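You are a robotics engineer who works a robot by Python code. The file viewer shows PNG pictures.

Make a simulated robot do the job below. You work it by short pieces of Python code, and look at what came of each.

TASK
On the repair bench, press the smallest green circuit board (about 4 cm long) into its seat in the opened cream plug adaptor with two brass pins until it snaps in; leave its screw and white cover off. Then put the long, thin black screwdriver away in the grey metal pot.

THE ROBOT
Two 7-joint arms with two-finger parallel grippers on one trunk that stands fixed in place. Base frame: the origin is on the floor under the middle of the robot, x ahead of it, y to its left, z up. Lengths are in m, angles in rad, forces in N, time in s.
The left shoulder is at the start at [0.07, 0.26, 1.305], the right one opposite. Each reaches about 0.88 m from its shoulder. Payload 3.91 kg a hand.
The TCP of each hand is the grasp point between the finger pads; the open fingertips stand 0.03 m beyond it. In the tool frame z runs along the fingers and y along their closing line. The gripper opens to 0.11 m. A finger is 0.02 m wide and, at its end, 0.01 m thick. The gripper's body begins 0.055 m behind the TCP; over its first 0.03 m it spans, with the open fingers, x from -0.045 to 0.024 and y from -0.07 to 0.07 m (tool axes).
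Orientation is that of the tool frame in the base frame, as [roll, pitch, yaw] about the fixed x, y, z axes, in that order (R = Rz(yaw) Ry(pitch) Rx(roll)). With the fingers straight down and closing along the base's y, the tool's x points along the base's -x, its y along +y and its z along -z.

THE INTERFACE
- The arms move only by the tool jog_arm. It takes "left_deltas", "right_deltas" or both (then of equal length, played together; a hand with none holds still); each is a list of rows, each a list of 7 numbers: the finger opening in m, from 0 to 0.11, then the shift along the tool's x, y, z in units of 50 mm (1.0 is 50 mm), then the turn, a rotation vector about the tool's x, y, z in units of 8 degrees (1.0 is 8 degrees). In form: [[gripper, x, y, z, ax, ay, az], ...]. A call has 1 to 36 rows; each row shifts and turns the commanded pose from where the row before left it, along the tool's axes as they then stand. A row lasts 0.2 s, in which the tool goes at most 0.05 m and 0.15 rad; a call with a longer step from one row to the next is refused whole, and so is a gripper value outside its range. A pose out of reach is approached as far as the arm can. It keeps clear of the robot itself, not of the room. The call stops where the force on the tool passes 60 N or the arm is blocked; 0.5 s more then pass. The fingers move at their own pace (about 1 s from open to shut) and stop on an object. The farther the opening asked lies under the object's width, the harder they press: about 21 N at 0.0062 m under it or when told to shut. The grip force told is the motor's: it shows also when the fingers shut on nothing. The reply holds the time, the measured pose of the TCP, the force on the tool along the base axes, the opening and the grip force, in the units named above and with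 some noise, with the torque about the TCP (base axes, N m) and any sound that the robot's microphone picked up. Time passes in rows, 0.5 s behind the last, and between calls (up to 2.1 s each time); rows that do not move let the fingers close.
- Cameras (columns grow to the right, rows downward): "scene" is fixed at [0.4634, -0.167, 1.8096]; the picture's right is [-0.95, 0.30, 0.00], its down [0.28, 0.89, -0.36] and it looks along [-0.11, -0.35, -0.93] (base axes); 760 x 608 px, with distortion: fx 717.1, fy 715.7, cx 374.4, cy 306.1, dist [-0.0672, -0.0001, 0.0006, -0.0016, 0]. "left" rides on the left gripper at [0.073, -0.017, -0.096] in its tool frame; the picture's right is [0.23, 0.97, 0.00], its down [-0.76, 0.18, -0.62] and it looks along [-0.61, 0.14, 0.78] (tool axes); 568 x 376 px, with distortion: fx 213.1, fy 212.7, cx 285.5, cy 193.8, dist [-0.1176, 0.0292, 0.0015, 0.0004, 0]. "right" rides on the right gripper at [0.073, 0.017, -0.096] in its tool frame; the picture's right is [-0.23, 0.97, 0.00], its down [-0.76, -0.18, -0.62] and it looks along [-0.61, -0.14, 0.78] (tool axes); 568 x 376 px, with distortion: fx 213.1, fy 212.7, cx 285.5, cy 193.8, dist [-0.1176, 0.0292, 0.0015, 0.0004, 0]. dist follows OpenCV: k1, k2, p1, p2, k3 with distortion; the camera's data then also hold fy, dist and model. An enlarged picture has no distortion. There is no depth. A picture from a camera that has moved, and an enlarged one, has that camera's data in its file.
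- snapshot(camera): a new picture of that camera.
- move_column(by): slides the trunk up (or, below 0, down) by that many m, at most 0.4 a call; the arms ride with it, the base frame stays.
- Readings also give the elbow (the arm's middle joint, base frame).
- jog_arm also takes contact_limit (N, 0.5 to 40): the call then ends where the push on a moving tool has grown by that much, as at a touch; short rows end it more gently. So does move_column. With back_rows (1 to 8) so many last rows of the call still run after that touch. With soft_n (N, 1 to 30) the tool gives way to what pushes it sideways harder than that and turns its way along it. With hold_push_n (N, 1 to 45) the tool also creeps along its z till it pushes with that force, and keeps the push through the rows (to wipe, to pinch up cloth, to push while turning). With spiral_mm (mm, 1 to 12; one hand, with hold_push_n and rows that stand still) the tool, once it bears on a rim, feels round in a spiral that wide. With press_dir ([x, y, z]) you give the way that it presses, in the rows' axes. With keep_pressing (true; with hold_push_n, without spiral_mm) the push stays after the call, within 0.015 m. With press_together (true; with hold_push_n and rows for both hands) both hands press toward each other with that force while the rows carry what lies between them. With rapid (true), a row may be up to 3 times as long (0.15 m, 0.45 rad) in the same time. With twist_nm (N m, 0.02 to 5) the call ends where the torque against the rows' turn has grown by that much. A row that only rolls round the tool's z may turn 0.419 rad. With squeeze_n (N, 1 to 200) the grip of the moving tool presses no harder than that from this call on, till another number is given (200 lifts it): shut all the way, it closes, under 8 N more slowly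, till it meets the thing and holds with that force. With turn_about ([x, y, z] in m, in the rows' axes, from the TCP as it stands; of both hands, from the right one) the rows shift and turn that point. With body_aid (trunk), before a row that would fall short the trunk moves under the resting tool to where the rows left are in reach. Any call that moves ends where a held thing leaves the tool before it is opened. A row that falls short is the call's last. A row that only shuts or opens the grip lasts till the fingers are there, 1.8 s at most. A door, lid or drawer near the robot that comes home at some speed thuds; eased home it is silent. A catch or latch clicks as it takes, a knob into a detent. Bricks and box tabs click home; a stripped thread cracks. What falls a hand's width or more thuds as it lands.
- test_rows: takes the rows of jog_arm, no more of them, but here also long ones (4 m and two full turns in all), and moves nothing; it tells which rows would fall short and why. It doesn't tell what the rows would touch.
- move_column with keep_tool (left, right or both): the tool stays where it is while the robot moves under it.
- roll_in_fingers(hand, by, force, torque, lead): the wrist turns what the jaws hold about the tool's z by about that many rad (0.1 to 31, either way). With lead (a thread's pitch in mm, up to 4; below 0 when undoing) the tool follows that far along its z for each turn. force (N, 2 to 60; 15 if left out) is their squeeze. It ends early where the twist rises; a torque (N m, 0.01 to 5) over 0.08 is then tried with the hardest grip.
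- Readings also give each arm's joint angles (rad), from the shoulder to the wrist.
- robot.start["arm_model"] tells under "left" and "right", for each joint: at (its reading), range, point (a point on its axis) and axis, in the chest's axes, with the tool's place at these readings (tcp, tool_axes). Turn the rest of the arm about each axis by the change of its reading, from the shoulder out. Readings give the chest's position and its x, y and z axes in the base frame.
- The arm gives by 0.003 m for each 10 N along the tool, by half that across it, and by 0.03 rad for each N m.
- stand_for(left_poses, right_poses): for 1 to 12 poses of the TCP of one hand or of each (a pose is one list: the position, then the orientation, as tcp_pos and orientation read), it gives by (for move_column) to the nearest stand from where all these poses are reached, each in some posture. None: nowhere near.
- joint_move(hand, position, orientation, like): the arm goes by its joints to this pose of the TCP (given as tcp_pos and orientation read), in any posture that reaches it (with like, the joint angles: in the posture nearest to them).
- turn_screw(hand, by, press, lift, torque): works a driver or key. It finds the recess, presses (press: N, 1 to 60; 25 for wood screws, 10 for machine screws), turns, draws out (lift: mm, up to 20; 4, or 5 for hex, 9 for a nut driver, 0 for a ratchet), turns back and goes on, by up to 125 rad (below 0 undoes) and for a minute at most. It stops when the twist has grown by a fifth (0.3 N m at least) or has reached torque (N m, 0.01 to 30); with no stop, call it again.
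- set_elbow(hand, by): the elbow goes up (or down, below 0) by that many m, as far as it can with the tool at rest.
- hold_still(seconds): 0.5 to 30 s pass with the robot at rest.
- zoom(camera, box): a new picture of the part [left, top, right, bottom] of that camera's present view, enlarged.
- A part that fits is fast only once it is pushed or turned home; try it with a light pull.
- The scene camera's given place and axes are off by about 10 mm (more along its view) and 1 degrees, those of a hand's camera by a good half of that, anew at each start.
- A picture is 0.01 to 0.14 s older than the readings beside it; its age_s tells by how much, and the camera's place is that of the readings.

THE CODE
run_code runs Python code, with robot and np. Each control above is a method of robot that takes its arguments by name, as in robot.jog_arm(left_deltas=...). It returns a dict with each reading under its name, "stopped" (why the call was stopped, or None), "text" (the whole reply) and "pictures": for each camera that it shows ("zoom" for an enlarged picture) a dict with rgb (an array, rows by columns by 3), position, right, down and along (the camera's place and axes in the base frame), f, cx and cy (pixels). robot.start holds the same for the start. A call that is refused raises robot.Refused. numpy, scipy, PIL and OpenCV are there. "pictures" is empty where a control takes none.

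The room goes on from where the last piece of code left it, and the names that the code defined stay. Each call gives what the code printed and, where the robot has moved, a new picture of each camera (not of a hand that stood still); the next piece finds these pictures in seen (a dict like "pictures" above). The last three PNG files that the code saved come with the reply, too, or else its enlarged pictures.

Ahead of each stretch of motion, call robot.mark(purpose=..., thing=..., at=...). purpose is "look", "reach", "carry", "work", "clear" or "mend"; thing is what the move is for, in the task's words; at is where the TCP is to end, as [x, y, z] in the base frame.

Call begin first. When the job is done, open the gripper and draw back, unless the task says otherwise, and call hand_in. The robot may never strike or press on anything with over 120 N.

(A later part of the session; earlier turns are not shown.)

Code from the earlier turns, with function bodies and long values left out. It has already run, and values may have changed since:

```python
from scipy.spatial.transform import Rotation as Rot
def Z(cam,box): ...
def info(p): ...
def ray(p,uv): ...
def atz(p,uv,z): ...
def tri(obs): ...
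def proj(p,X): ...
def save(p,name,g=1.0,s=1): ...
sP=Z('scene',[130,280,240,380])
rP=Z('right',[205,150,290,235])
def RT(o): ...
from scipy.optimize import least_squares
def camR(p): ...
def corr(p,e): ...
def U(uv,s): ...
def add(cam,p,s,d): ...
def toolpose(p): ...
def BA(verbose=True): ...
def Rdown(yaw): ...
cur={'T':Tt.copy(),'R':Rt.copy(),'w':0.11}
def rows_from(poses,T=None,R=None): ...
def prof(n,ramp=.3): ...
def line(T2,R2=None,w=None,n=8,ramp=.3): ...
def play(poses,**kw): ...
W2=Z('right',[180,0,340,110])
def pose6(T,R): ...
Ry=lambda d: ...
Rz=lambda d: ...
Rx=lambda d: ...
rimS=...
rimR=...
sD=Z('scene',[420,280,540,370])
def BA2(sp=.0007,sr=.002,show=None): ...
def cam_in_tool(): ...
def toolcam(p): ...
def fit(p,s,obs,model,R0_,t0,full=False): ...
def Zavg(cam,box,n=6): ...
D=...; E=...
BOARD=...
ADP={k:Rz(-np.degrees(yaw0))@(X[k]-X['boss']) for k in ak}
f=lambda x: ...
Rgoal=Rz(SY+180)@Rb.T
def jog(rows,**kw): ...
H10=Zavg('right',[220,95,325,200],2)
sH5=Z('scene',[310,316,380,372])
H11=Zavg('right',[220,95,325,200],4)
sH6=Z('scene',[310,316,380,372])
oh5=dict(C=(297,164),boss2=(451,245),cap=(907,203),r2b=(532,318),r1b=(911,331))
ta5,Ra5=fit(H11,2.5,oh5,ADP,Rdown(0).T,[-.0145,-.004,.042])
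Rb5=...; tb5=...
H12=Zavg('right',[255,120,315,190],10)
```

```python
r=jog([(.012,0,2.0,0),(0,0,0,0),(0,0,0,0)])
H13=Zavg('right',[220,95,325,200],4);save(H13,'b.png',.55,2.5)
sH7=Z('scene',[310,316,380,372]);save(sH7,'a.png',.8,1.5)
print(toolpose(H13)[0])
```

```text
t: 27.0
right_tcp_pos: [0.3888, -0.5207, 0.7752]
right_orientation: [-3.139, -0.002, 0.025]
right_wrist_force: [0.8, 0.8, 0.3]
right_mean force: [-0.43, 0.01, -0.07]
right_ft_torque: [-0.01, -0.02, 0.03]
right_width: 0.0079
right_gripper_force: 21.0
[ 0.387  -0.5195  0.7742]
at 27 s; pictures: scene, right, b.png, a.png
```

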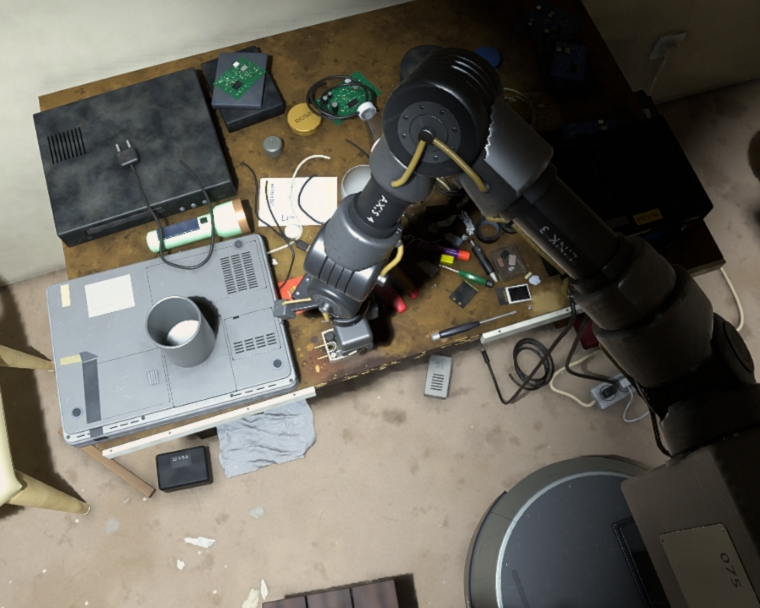

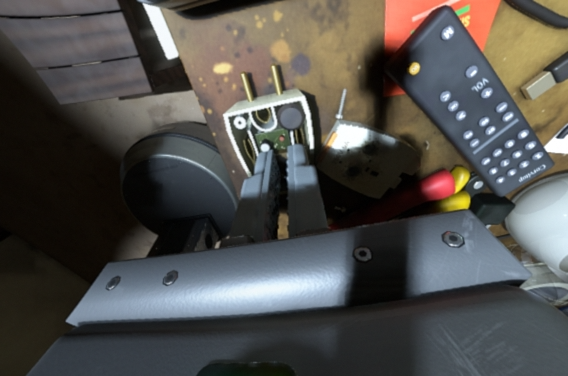

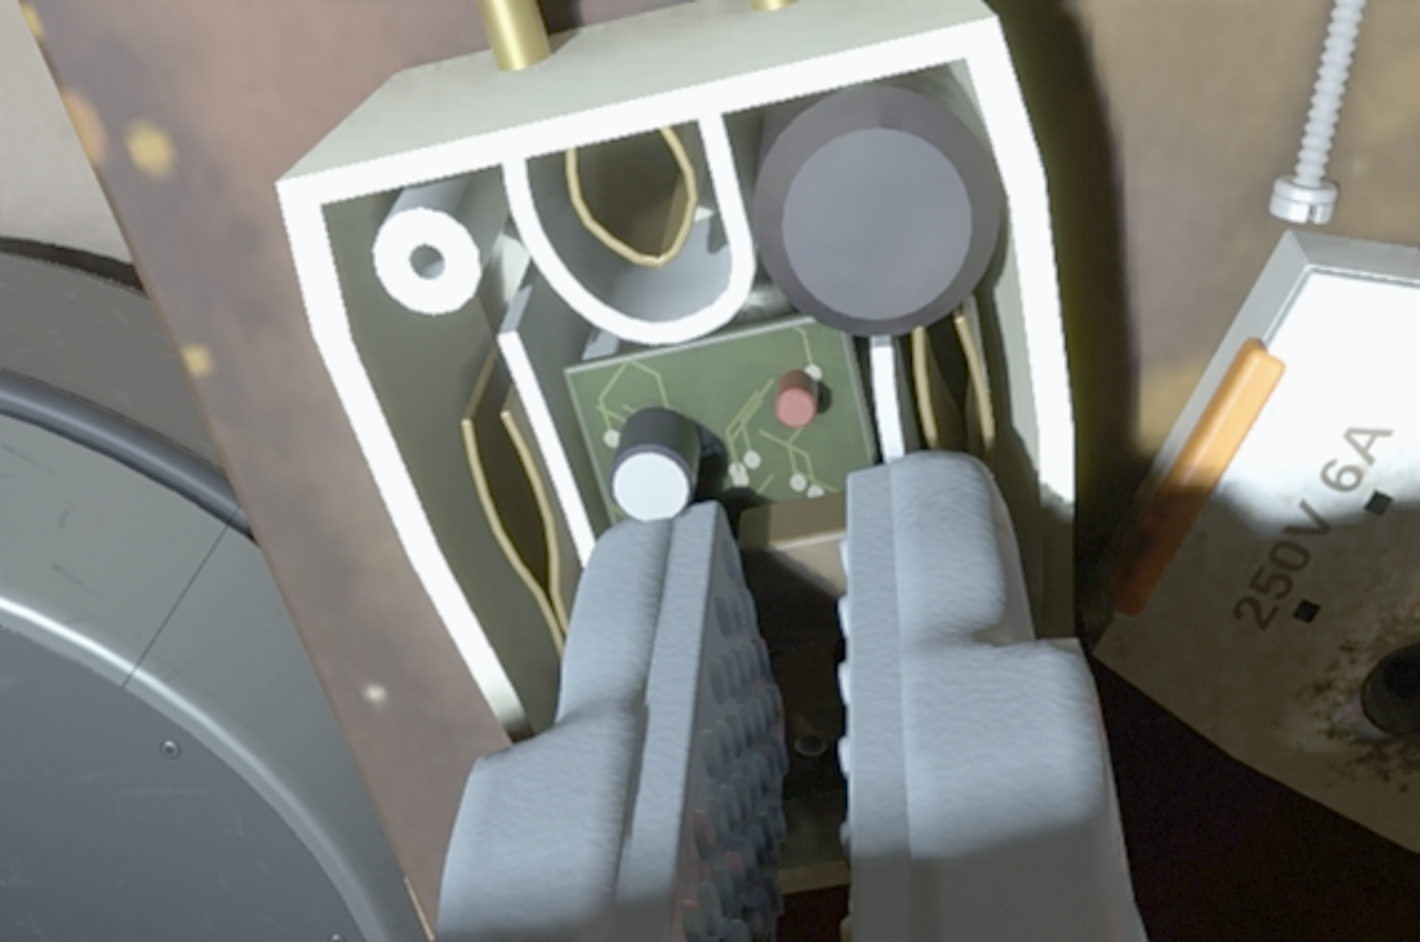

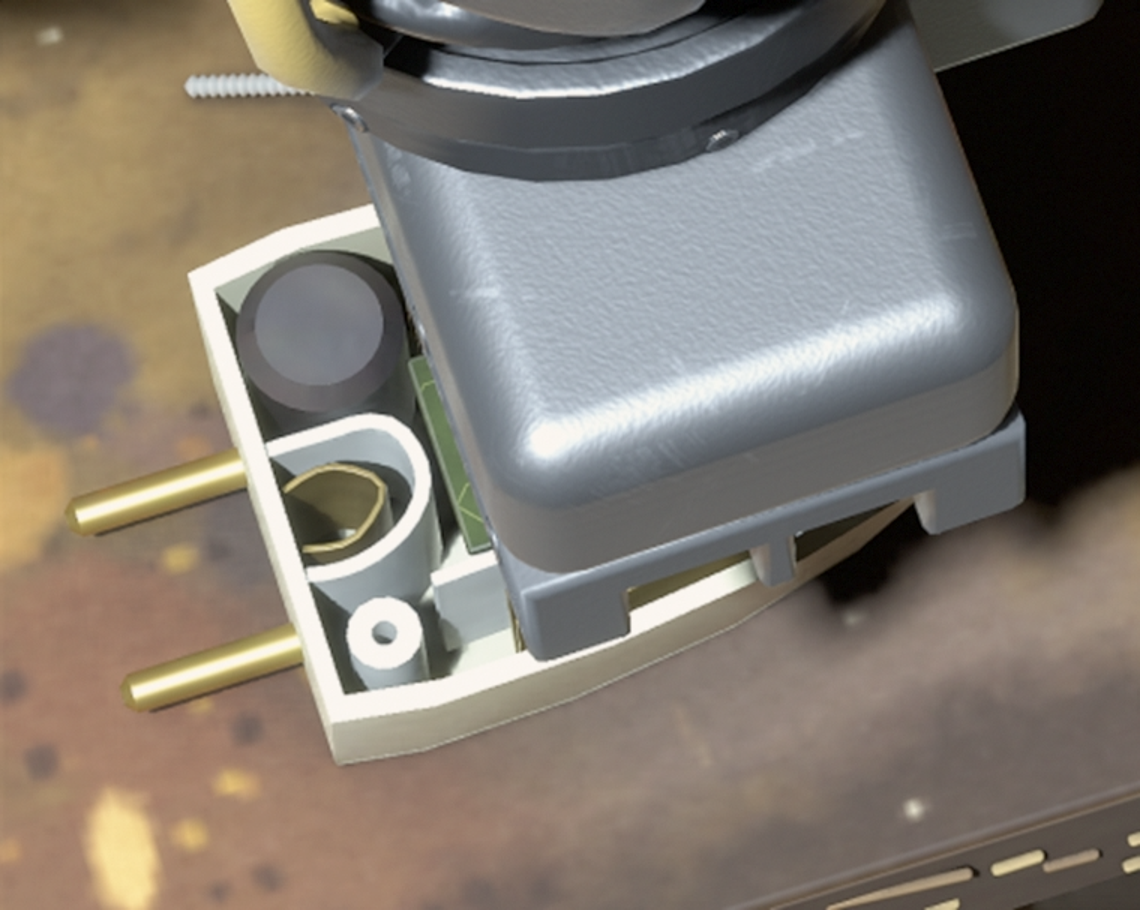

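```python
oh6=dict(C=(275,182),D=(998,17),boss2=(427,261),cap=(877,223),r2b=(507,335),r1b=(883,348))
ta6,Ra6=fit(H13,2.5,oh6,ADP,Rdown(0).T,[-.0145,-.004,.042])
tb6,Rb6=fit(H13,2.5,dict(b1=(564,371),bcap=(651,486),led=(796,407),hole=(810,745),dC=(752,460),dD=(798,483)),BOARD,Rdown(np.pi).T,[-.014,-.004,.033])
e1=ta6-tb6;e2=ta6+Ra6@[.033,0,0]-(tb6+Rb6@[-.033,0,0]);print(e1,e2)
if max(np.abs(e1[:2]).max(),np.abs(e2[:2]).max())<.0008:
    robot.mark(purpose='work',thing='smallest green circuit board',at=[0.388,-0.520,0.7735])
    r=jog([(0,0,0,0)]*7,hold_push_n=15)
    H14=Zavg('right',[220,95,325,200],4);save(H14,'b.png',.55,2.5)
    H15=Zavg('right',[255,120,315,190],6);save(H15,'a.png',.4,2.5)
```

```text
fit [-0.016  -0.0043  0.0355  0.0174] rms px 0.936007153811263 sd [0.0001 0.0001 0.0003 0.0024]
fit [-0.0163 -0.0044  0.0354  0.0163] rms px 0.34095384862334177 sd [0.0003 0.0002 0.0006 0.0046]
[0.0003 0.0001 0.0001] [0.0003 0.0001 0.0001]
t: 28.6
right_tcp_pos: [0.3889, -0.5204, 0.7749]
right_orientation: [3.141, -0.004, 0.025]
right_wrist_force: [-1.4, -0.5, 15.1]
right_mean force: [-1.33, -1.07, 13.19]
right_ft_torque: [-0.04, 0.05, -0.03]
right_width: 0.0079
right_gripper_force: 21.1
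heard: snap
at 29 s; pictures: scene, b.png, a.png
```

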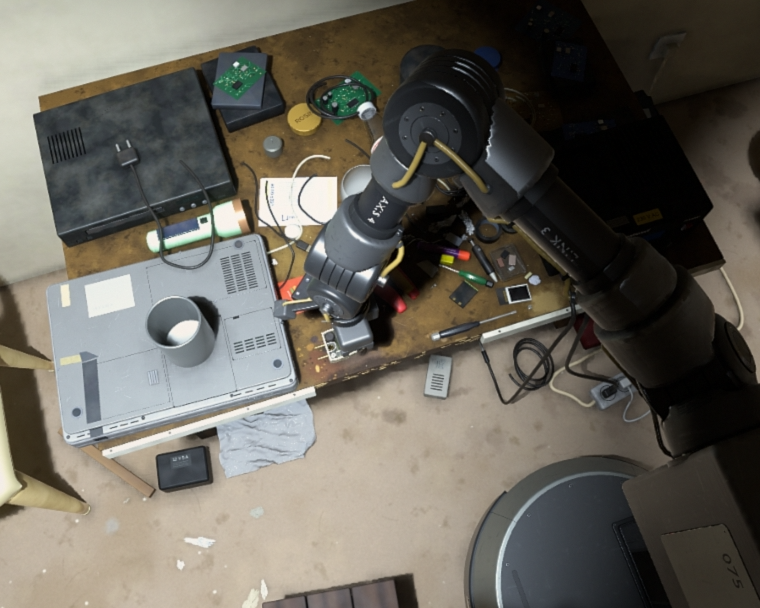

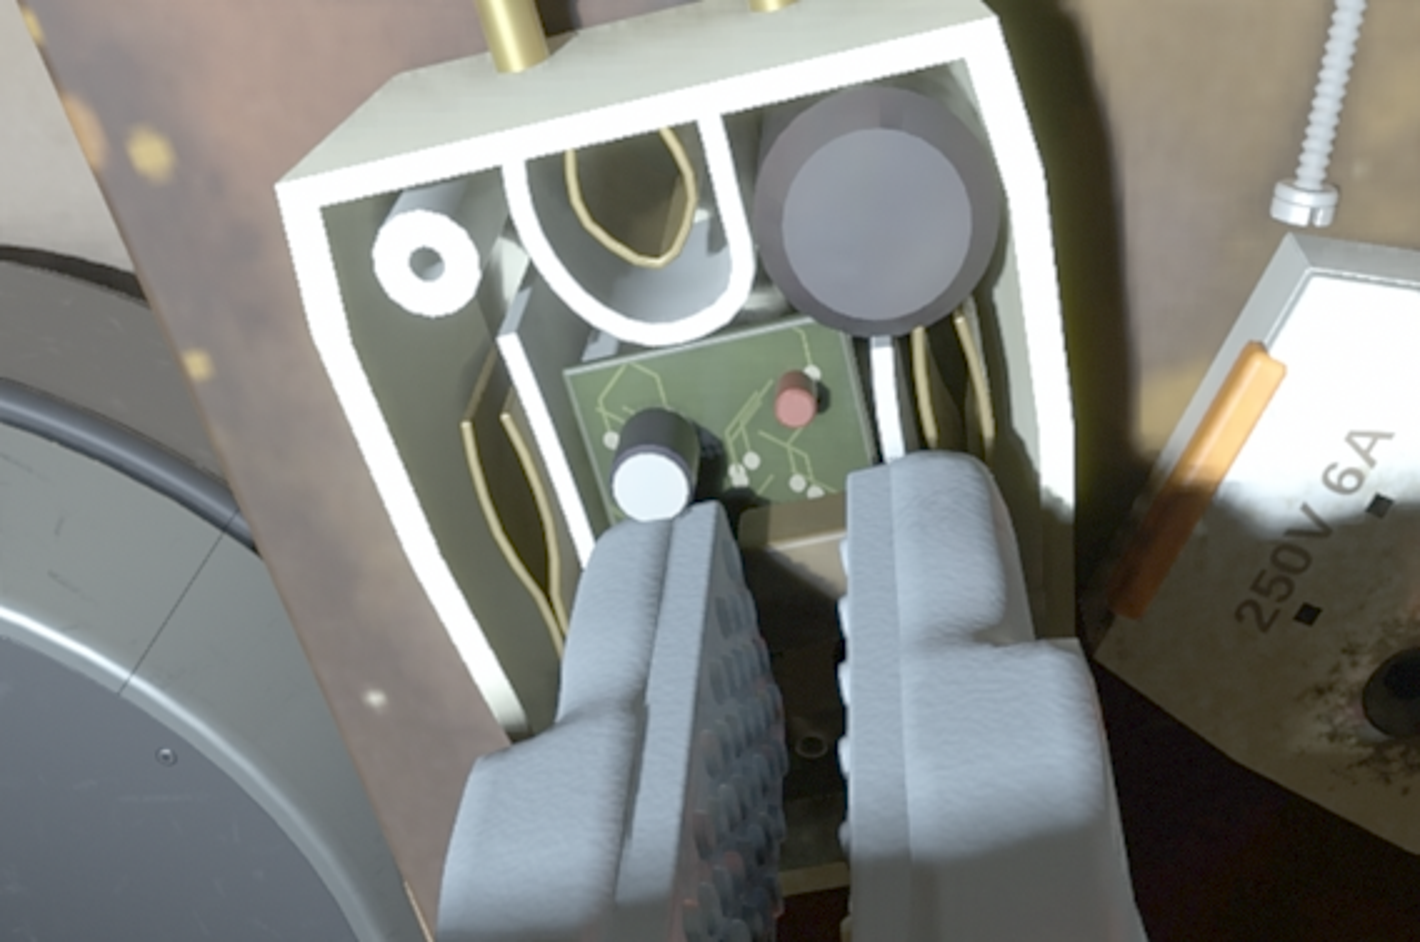

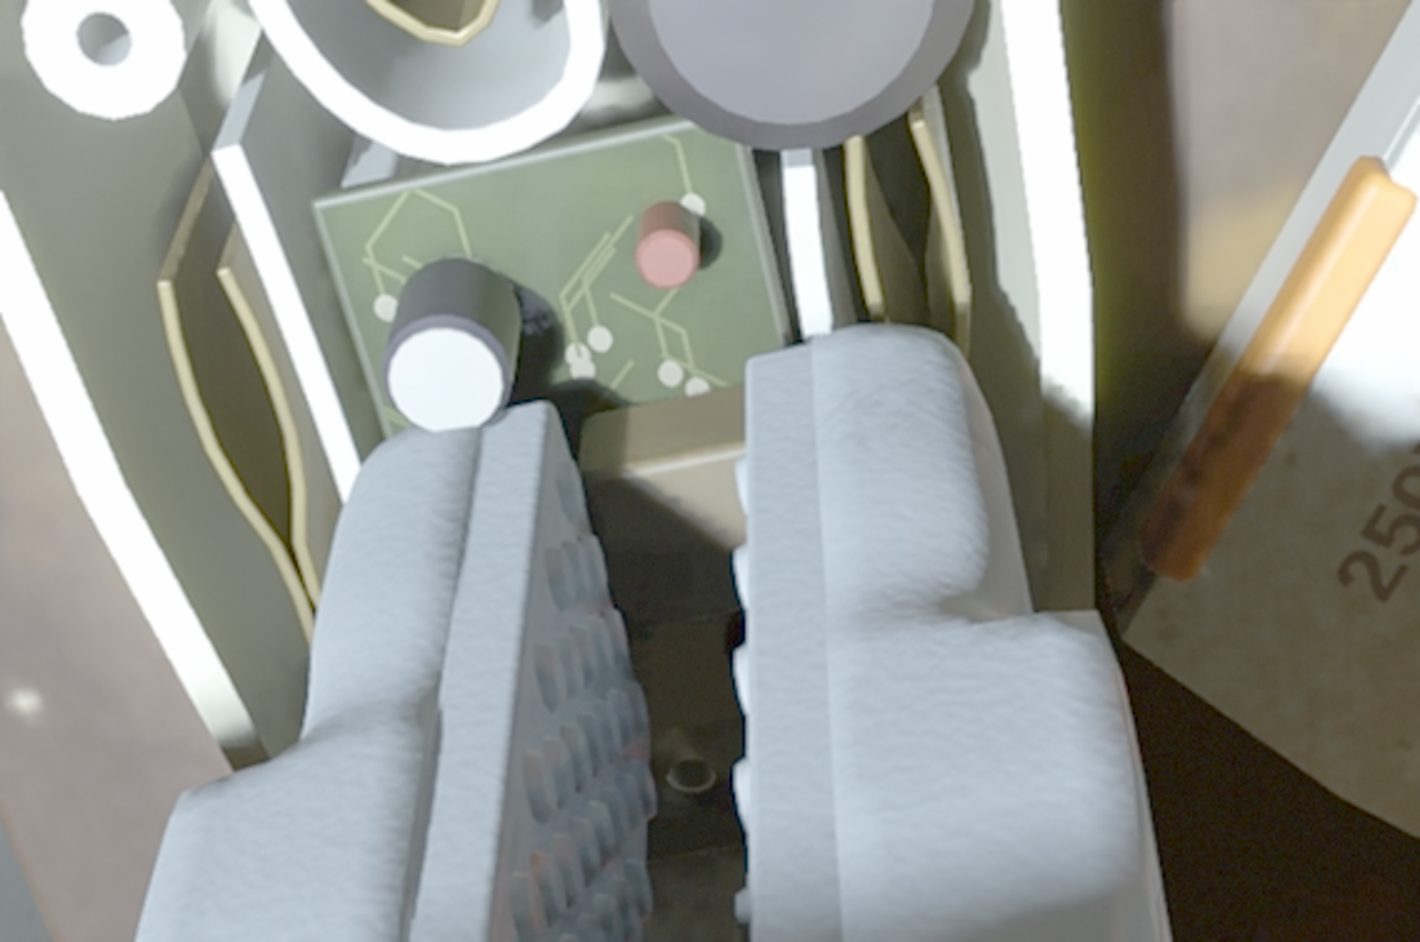

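```python
robot.mark(purpose='work',thing='smallest green circuit board',at=[0.388,-0.520,0.7778])
r=jog([(0,0,0,-3.5),(0,0,0,-3.5),(0,0,0,-2.8),(0,0,0,0),(0,0,0,0)])
H16=Zavg('right',[220,95,325,200],2);save(H16,'b.png',.55,2.5)
print(toolpose(H16)[0])
```

```text
t: 29.7
right_tcp_pos: [0.3895, -0.521, 0.7792]
right_orientation: [-3.139, -0.002, 0.025]
right_wrist_force: [0.0, 0.2, -0.1]
right_mean force: [-0.43, -0.2, -0.03]
right_ft_torque: [0.02, -0.04, 0.0]
right_width: 0.0079
right_gripper_force: 20.9
[ 0.3881 -0.5204  0.7783]
at 30 s; pictures: scene, right, b.png
```

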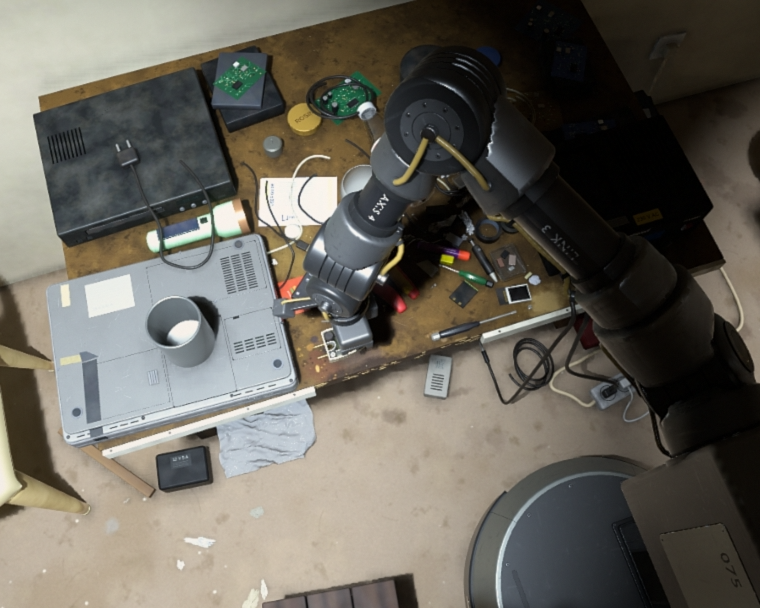

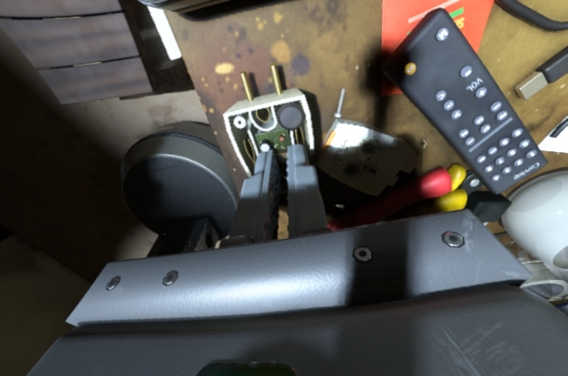

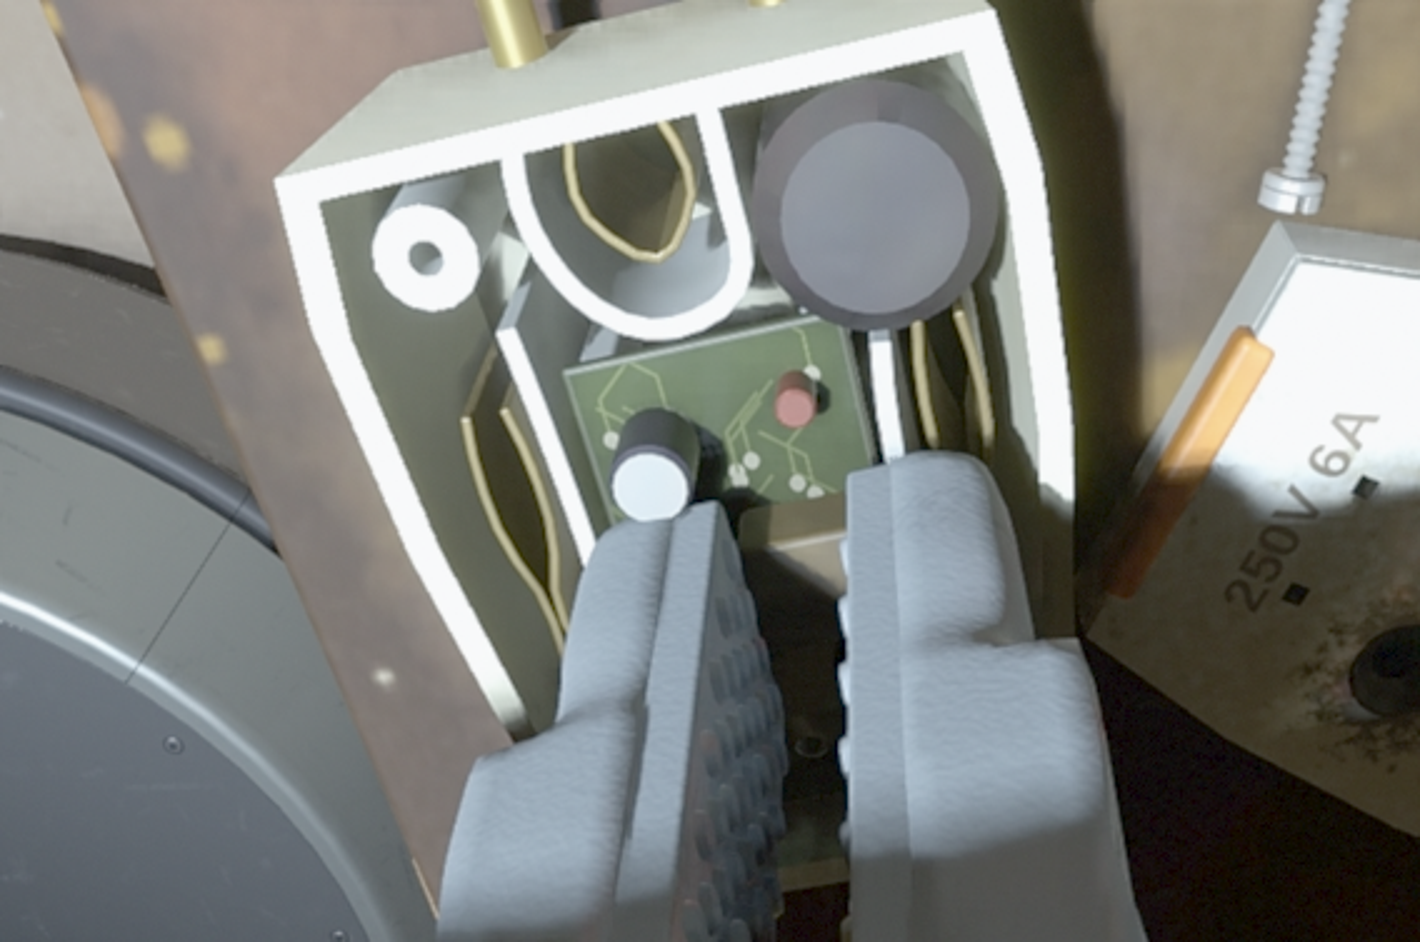

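```python
sD2=Zavg('scene',[420,280,540,370],2);save(sD2,'a.png',.7,1.5)
q=corr(sD,E['scene'])
SD=atz(q,U([(104,570),(183,553),(568,433),(914,327),(295,478),(317,552),(168,523),(190,587)],1.5),.7265);print(SD,np.linalg.norm(SD[0]-SD[3]),np.linalg.norm(SD[4]-SD[5]))
q2=corr(W2,E['right']+list(D.values())[1])
print(tri([(q,U((183,553),1.5)),(q2,U((683,260),2))]), atz(q2,U([(700,358),(683,260),(637,0),(613,120),(700,110)],2),.7265))
sW=Zavg('scene',[380,150,600,330],6);save(sW,'b.png',.45,1.5)
sC=Zavg('scene',[255,250,395,370],2);save(sC,'c.png',.7,1.5)
sPc=corr(sP,E['scene']);rPc=corr(rP,E['right']+list(D.values())[0])
def f(x):
    a=atz(sPc,rimS,x[2]);b=atz(rPc,U(rimR,2),x[2]);return np.linalg.norm(np.r_[a,b][:,:2]-x[:2],axis=1)-x[3]
s=least_squares(f,[.62,-.56,.86,.035]);print('pot',s.x,np.abs(s.fun).max());POT=s.x
print('inner',np.linalg.norm(atz(sPc,[(150,270),(464,240),(322,108),(295,401)],POT[2])[:,:2]-POT[:2],axis=1))
for z in (.762,.765,.768,.772): print(z,np.linalg.norm(atz(sPc,[(280,333),(340,267),(420,243),(462,251)],z)[:,:2]-POT[:2],axis=1))
```

```text
[[ 0.2598 -0.4847  0.7265]
 [ 0.246  -0.4835  0.7265]
 [ 0.176  -0.4838  0.7265]
 [ 0.1123 -0.4837  0.7265]
 [ 0.2233 -0.4904  0.7265]
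 [ 0.2243 -0.4767  0.7265]
 [ 0.2466 -0.4893  0.7265]
 [ 0.2469 -0.4774  0.7265]] 0.14754468226388423 0.013727377179082673
(array([ 0.2465, -0.4834,  0.7274]), [0.0004, 0.0004]) [[ 0.2596 -0.4841  0.7265]
 [ 0.2468 -0.4837  0.7265]
 [ 0.2174 -0.4827  0.7265]
 [ 0.2288 -0.4897  0.7265]
 [ 0.2307 -0.4768  0.7265]]
pot [ 0.6261 -0.578   0.8626  0.0398] 0.0009600639468167749
inner [0.0369 0.0367 0.0368 0.0365]
0.762 [0.038  0.0391 0.0393 0.0384]
0.765 [0.0368 0.0377 0.0382 0.0375]
0.768 [0.0356 0.0363 0.0371 0.0367]
0.772 [0.0339 0.0345 0.0357 0.0357]
at 30 s; pictures: a.png, b.png, c.png
```

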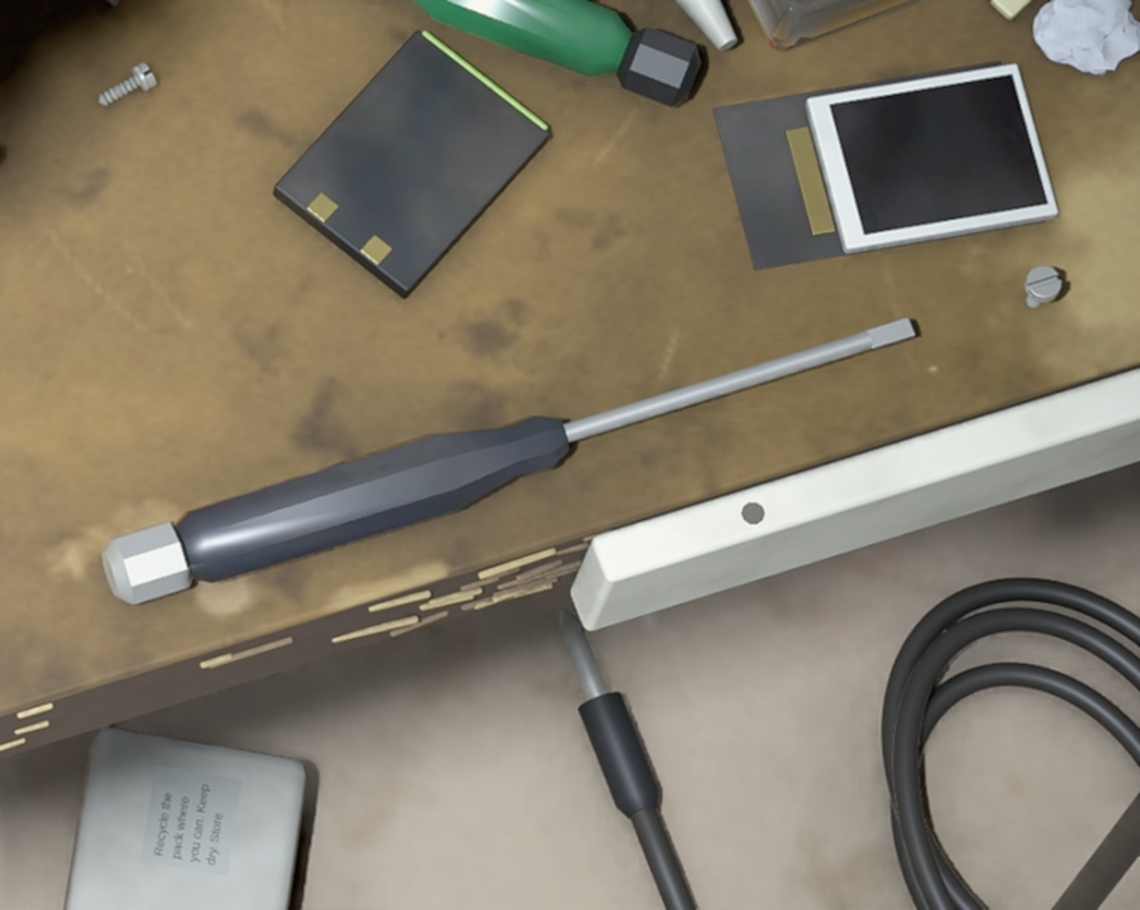

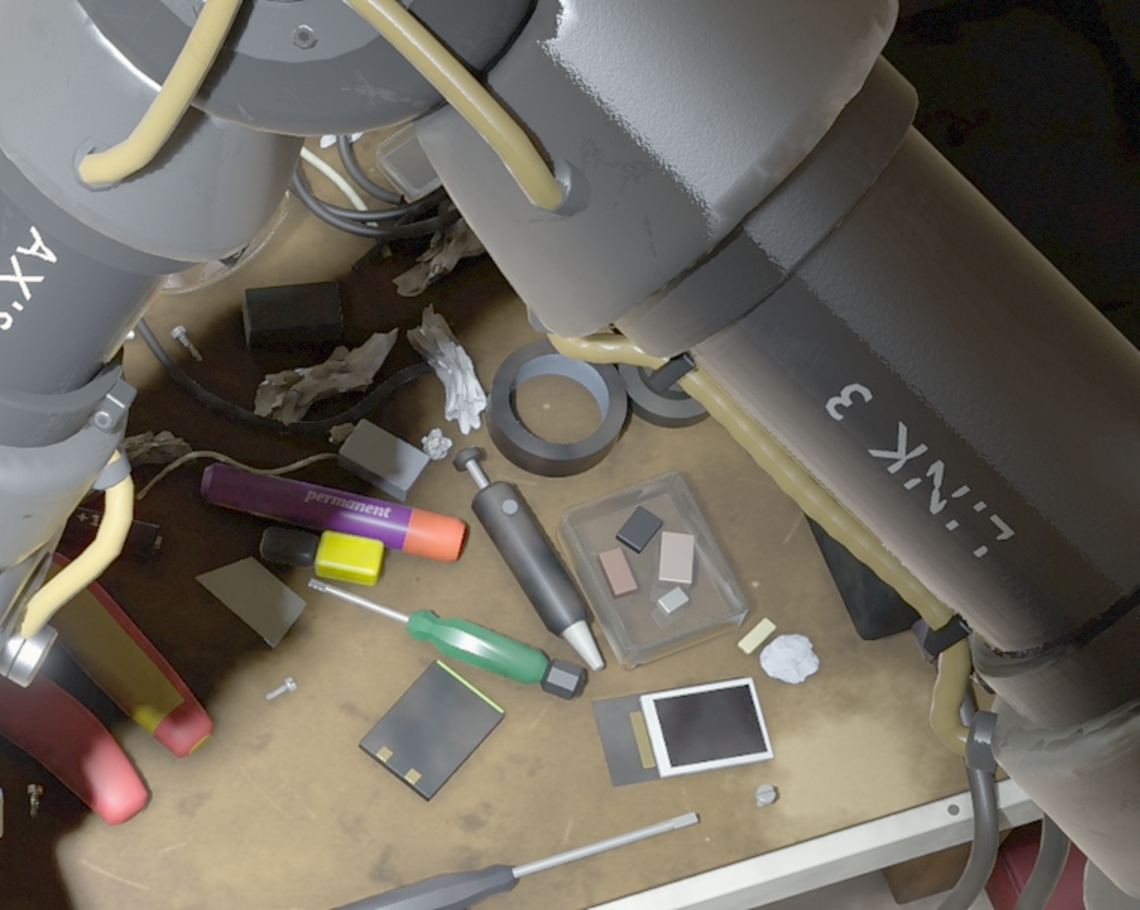

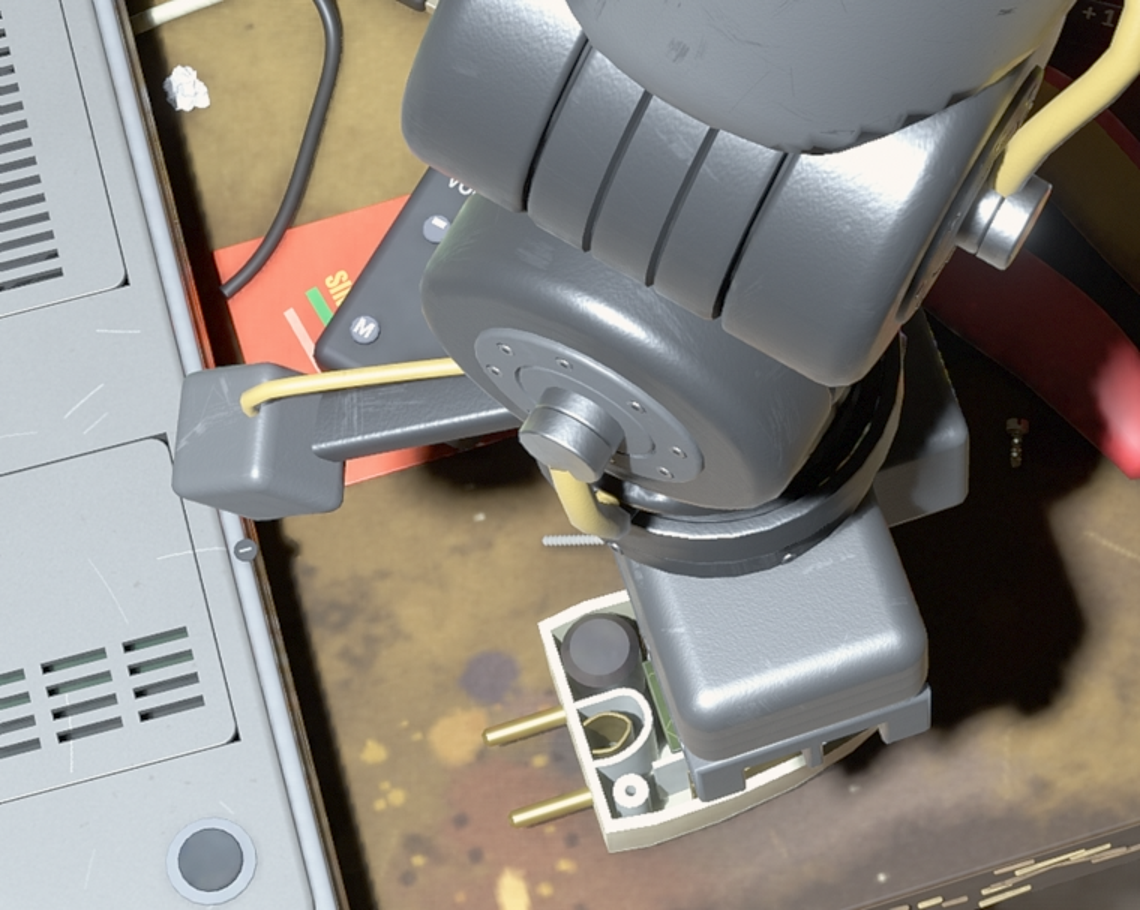

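```python
robot.mark(purpose='clear',thing='smallest green circuit board',at=[0.388,-0.520,0.79])
r=jog([(0,0,0,2.2),(0,0,0,1.4),(0,0,0,.8),(0,0,0,.6)],contact_limit=2)
Tc=toolpose(robot.snapshot(camera='right')['pictures']['right'])[0];Tm=np.array(r['right_tcp_pos'])+[-.0005,.001,0]
cur.update(T=(Tc+Tm)/2,R=Rgoal.copy(),w=0.0);print(cur['T'])
T0_=cur['T'].copy()
r=play([(T0_,Rgoal,.012),(T0_+[0,0,.004],Rgoal,.012),(T0_+[0,0,.014],Rgoal,.012)])
ALPHA=15;Rs=Ry(ALPHA)@Rdown(0)
tipS=np.array([.237,-.4835,.7198+.0018+.01*np.sin(np.radians(ALPHA))]);Ts=tipS-.03*Rs[:,2];print('grasp',Ts)
def bez(Pts,s):
    Pts=[np.array(p,float) for p in Pts]
    while len(Pts)>1: Pts=[a+s*(b-a) for a,b in zip(Pts[:-1],Pts[1:])]
    return Pts[0]
def curve(ctrl,R2,w,n,ramp=.3,rs=None,ws=None):
    rv=Rot.from_matrix(R2@cur['R'].T).as_rotvec();S=prof(n,ramp);rs=S if rs is None else rs;ws=S if ws is None else ws
    return [(bez([cur['T']]+ctrl,s),Rot.from_rotvec(a*rv).as_matrix()@cur['R'],cur['w']+b*(w-cur['w'])) for s,a,b in zip(S,rs,ws)]
pre=Ts-.03*Rs[:,2]
ps_=curve([cur['T']+[0,0,.025],pre-.035*Rs[:,2],pre],Rs,.032,9,ws=[0,.3,.6,1,1,1,1,1,1])
t=robot.test_rows(right_deltas=rows_from(ps_+[(Ts,Rs,.032)]))['text'];print(t)
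if 'every row' in t and r['stopped'] is None and r['right_width']>.011:
    robot.mark(purpose='reach',thing='long, thin black screwdriver',at=[float(v) for v in Ts])
    r=play(ps_)
    G1=Zavg('right',[220,95,350,240],4);save(G1,'a.png',.5,2.5)
    sA9=Z('scene',[310,312,380,368]);save(sA9,'b.png',.8,1.5)
```

```text
t: 31.0
right_tcp_pos: [0.3882, -0.5209, 0.7755]
right_orientation: [-3.139, -0.002, 0.025]
right_wrist_force: [-0.1, 0.3, 0.2]
right_ft_torque: [-0.02, -0.01, -0.01]
right_width: 0.0079
right_gripper_force: 21.1
stopped in row 4 (right hand): the force on the tool changed by as much as was asked; the commanded pose now lies on the row's line, as far along as the tool got
[ 0.3874 -0.5202  0.7757]
t: 32.0
right_tcp_pos: [0.3873, -0.521, 0.7899]
right_orientation: [-3.139, -0.004, 0.025]
right_wrist_force: [-0.1, 0.8, 0.0]
right_ft_torque: [0.01, 0.04, 0.02]
right_width: 0.0117
right_gripper_force: 0.0
right_joint angles: [-0.716, 2.313, -0.147, 2.009, -0.475, 0.154, -0.826]
right_elbow: [0.2574, -0.5427, 1.2552]
right joints allow a turn about the tool's z of: [3.84, -2.269]
trunk travel left (down, up): [-0.595, 0.345]
chest position: [-0.0003, 0.0005, 1.0848]
chest axes: [[1.0, 0.0, 0.0], [0.0, 1.0, 0.0], [0.0, 0.0, 1.0]]
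cmd [ 0.3874 -0.5202  0.7897] cam-derived [ 0.3869 -0.5197  0.7881] rot err [ 0.0024 -0.0035  0.0015]
grasp [ 0.2448 -0.4835  0.7532]
every row is in reach
t: 34.3
right_tcp_pos: [0.2519, -0.4842, 0.7814]
right_orientation: [-3.136, 0.253, 0.006]
right_wrist_force: [-0.1, 0.0, 0.2]
right_ft_torque: [-0.02, 0.01, 0.01]
right_width: 0.032
right_gripper_force: 0.0
right_joint angles: [-0.688, 2.311, -0.267, 2.3, -0.564, 0.07, -0.74]
right_elbow: [0.2509, -0.5463, 1.2596]
right joints allow a turn about the tool's z of: [3.665, -2.269]
trunk travel left (down, up): [-0.595, 0.345]
chest position: [-0.0002, 0.0003, 1.0849]
chest axes: [[1.0, 0.0, -0.0001], [0.0, 1.0, 0.0003], [0.0001, -0.0003, 1.0]]
cmd [ 0.2525 -0.4835  0.7821] cam-derived [ 0.252  -0.4847  0.7814] rot err [ 0.003  -0.0101  0.0031]
at 34 s; pictures: scene, right, a.png, b.png
```

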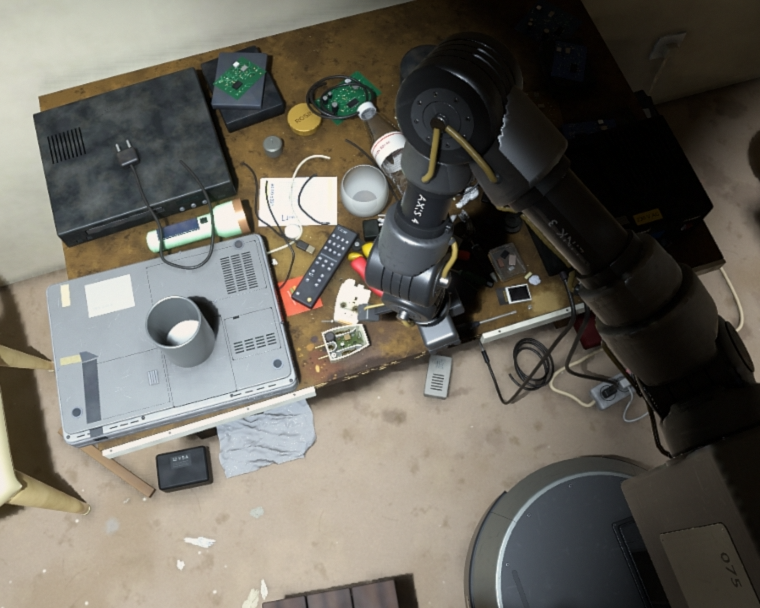

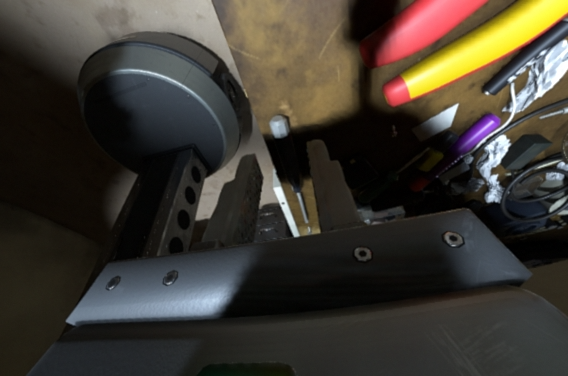

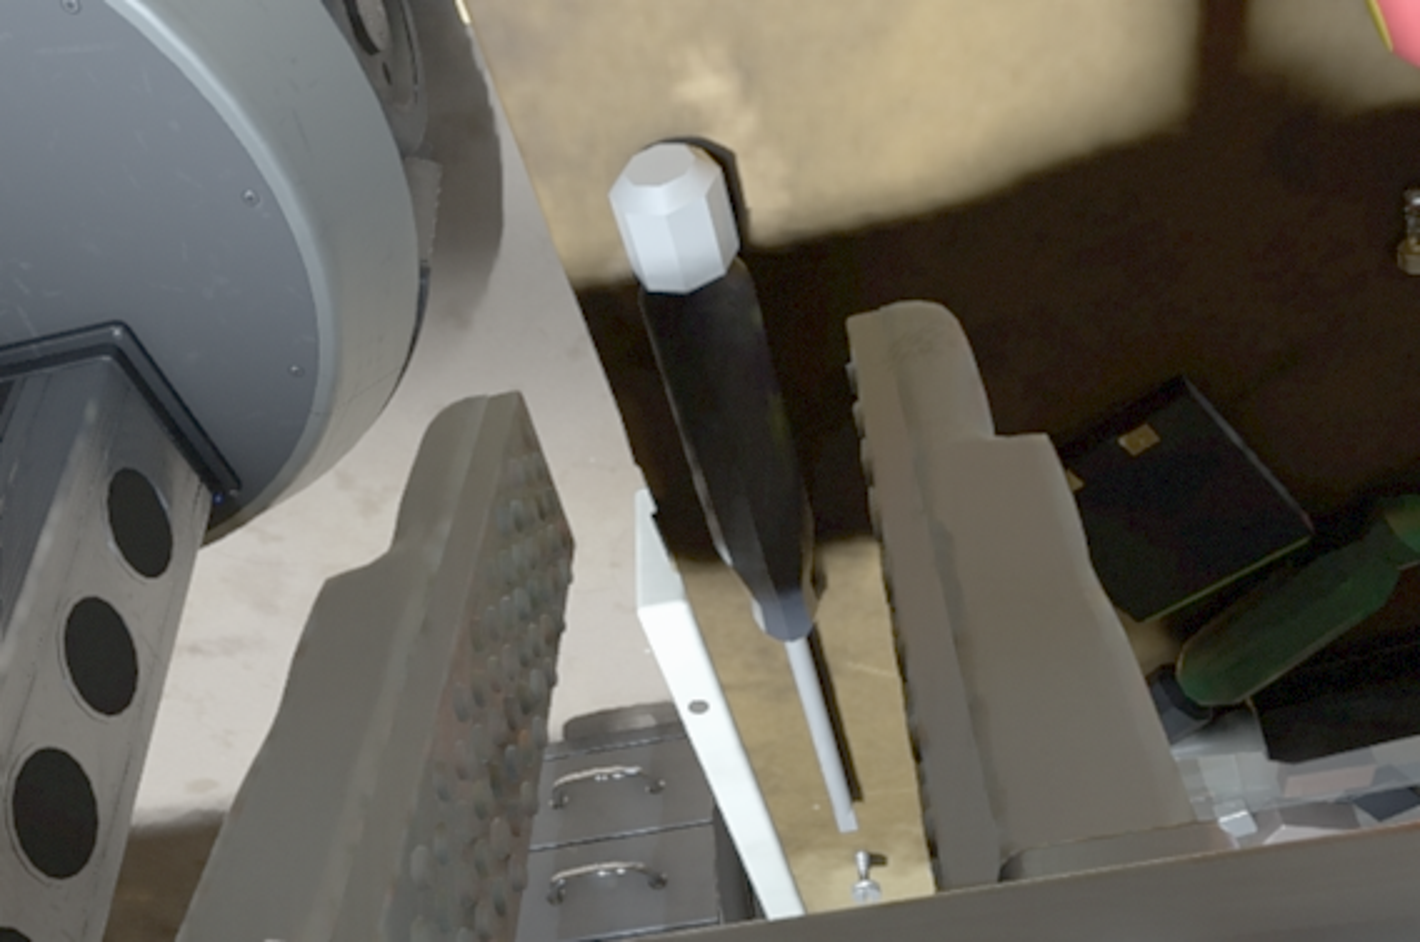

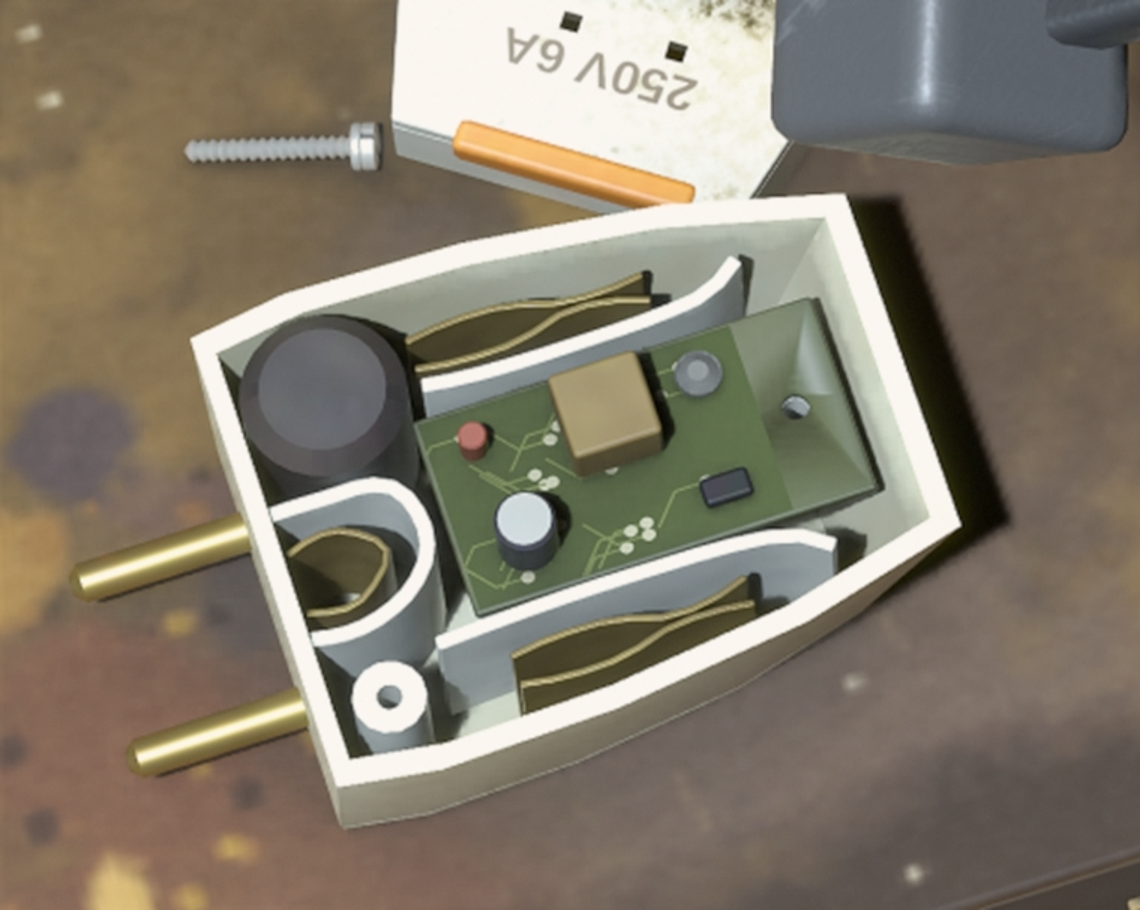

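```python
qg=corr(G1,E['right']);q=corr(sD,E['scene'])
print(tri([(qg,U((661,166),2.5)),(q,U((106,569),1.5))]),tri([(qg,U((848,830),2.5)),(q,U((914,327),1.5))]))
print(atz(qg,U([(661,166),(848,830)],2.5),.7265))
print('table', tri([(qg,U((815,806),2.5)),(q,U((933,369),1.5))]))
save(Z('scene',[325,155,410,225]),'a.png',1,1)
save(Z('scene',[130,280,240,380]),'b.png',1,1)
```

```text
(array([ 0.2595, -0.4848,  0.7257]), [0.0003, 0.0003]) (array([ 0.1121, -0.4839,  0.7259]), [0.0, 0.0])
[[ 0.2602 -0.4847  0.7265]
 [ 0.1131 -0.4841  0.7265]]
table (array([ 0.1094, -0.4779,  0.7179]), [0.0001, 0.0001])
at 34 s; pictures: a.png, b.png
```

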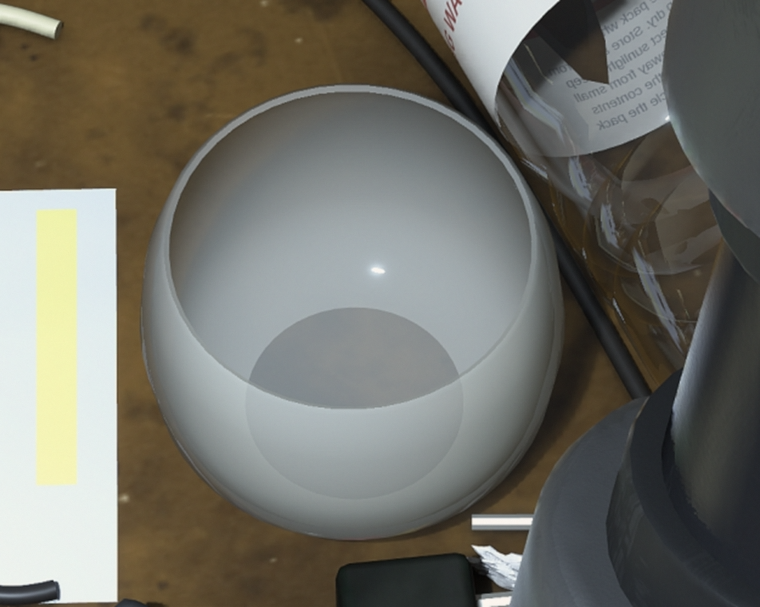

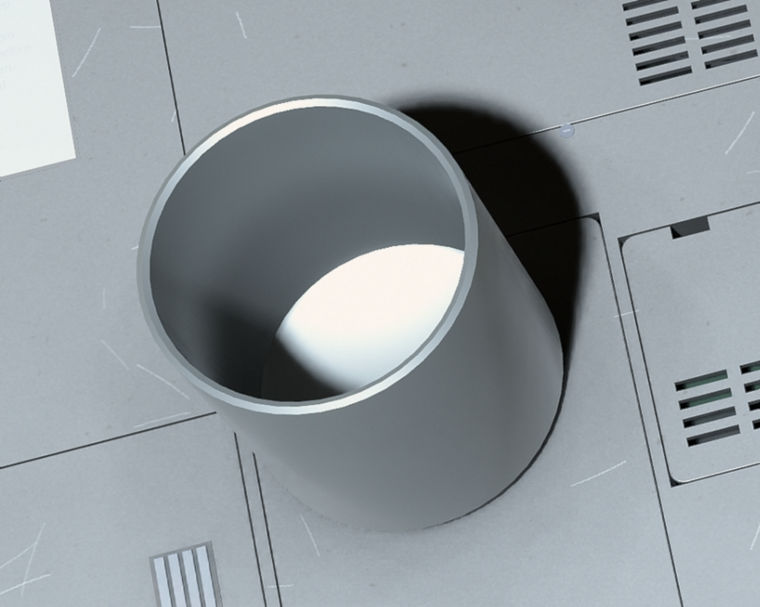

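```python
tg=Ts+[0,.0003,0]
ps_=line(tg,None,None,n=4,ramp=.4)+[(tg,Rs,0.0)]*2
r=play(ps_)
G2=Zavg('right',[220,105,350,250],4);save(G2,'a.png',.5,2.5)
```

```text
t: 36.4
right_tcp_pos: [0.2443, -0.4849, 0.7532]
right_orientation: [-3.133, 0.262, 0.008]
right_wrist_force: [-0.1, -0.3, 0.1]
right_mean force: [0.08, -0.29, 0.06]
right_ft_torque: [-0.02, -0.01, 0.02]
right_width: 0.0128
right_gripper_force: 21.1
right_joint angles: [-0.799, 2.269, -0.223, 2.274, -0.552, 0.009, -0.749]
right_elbow: [0.2629, -0.5533, 1.2305]
right joints allow a turn about the tool's z of: [3.665, -2.269]
trunk travel left (down, up): [-0.595, 0.345]
chest position: [-0.0001, 0.0003, 1.0849]
chest axes: [[1.0, 0.0, -0.0002], [0.0, 1.0, 0.0002], [0.0002, -0.0002, 1.0]]
cmd [ 0.2448 -0.4832  0.7532] cam-derived [ 0.2441 -0.4828  0.7522] rot err [ 0.0081 -0.0007  0.0027]
at 36 s; pictures: scene, right, a.png
```

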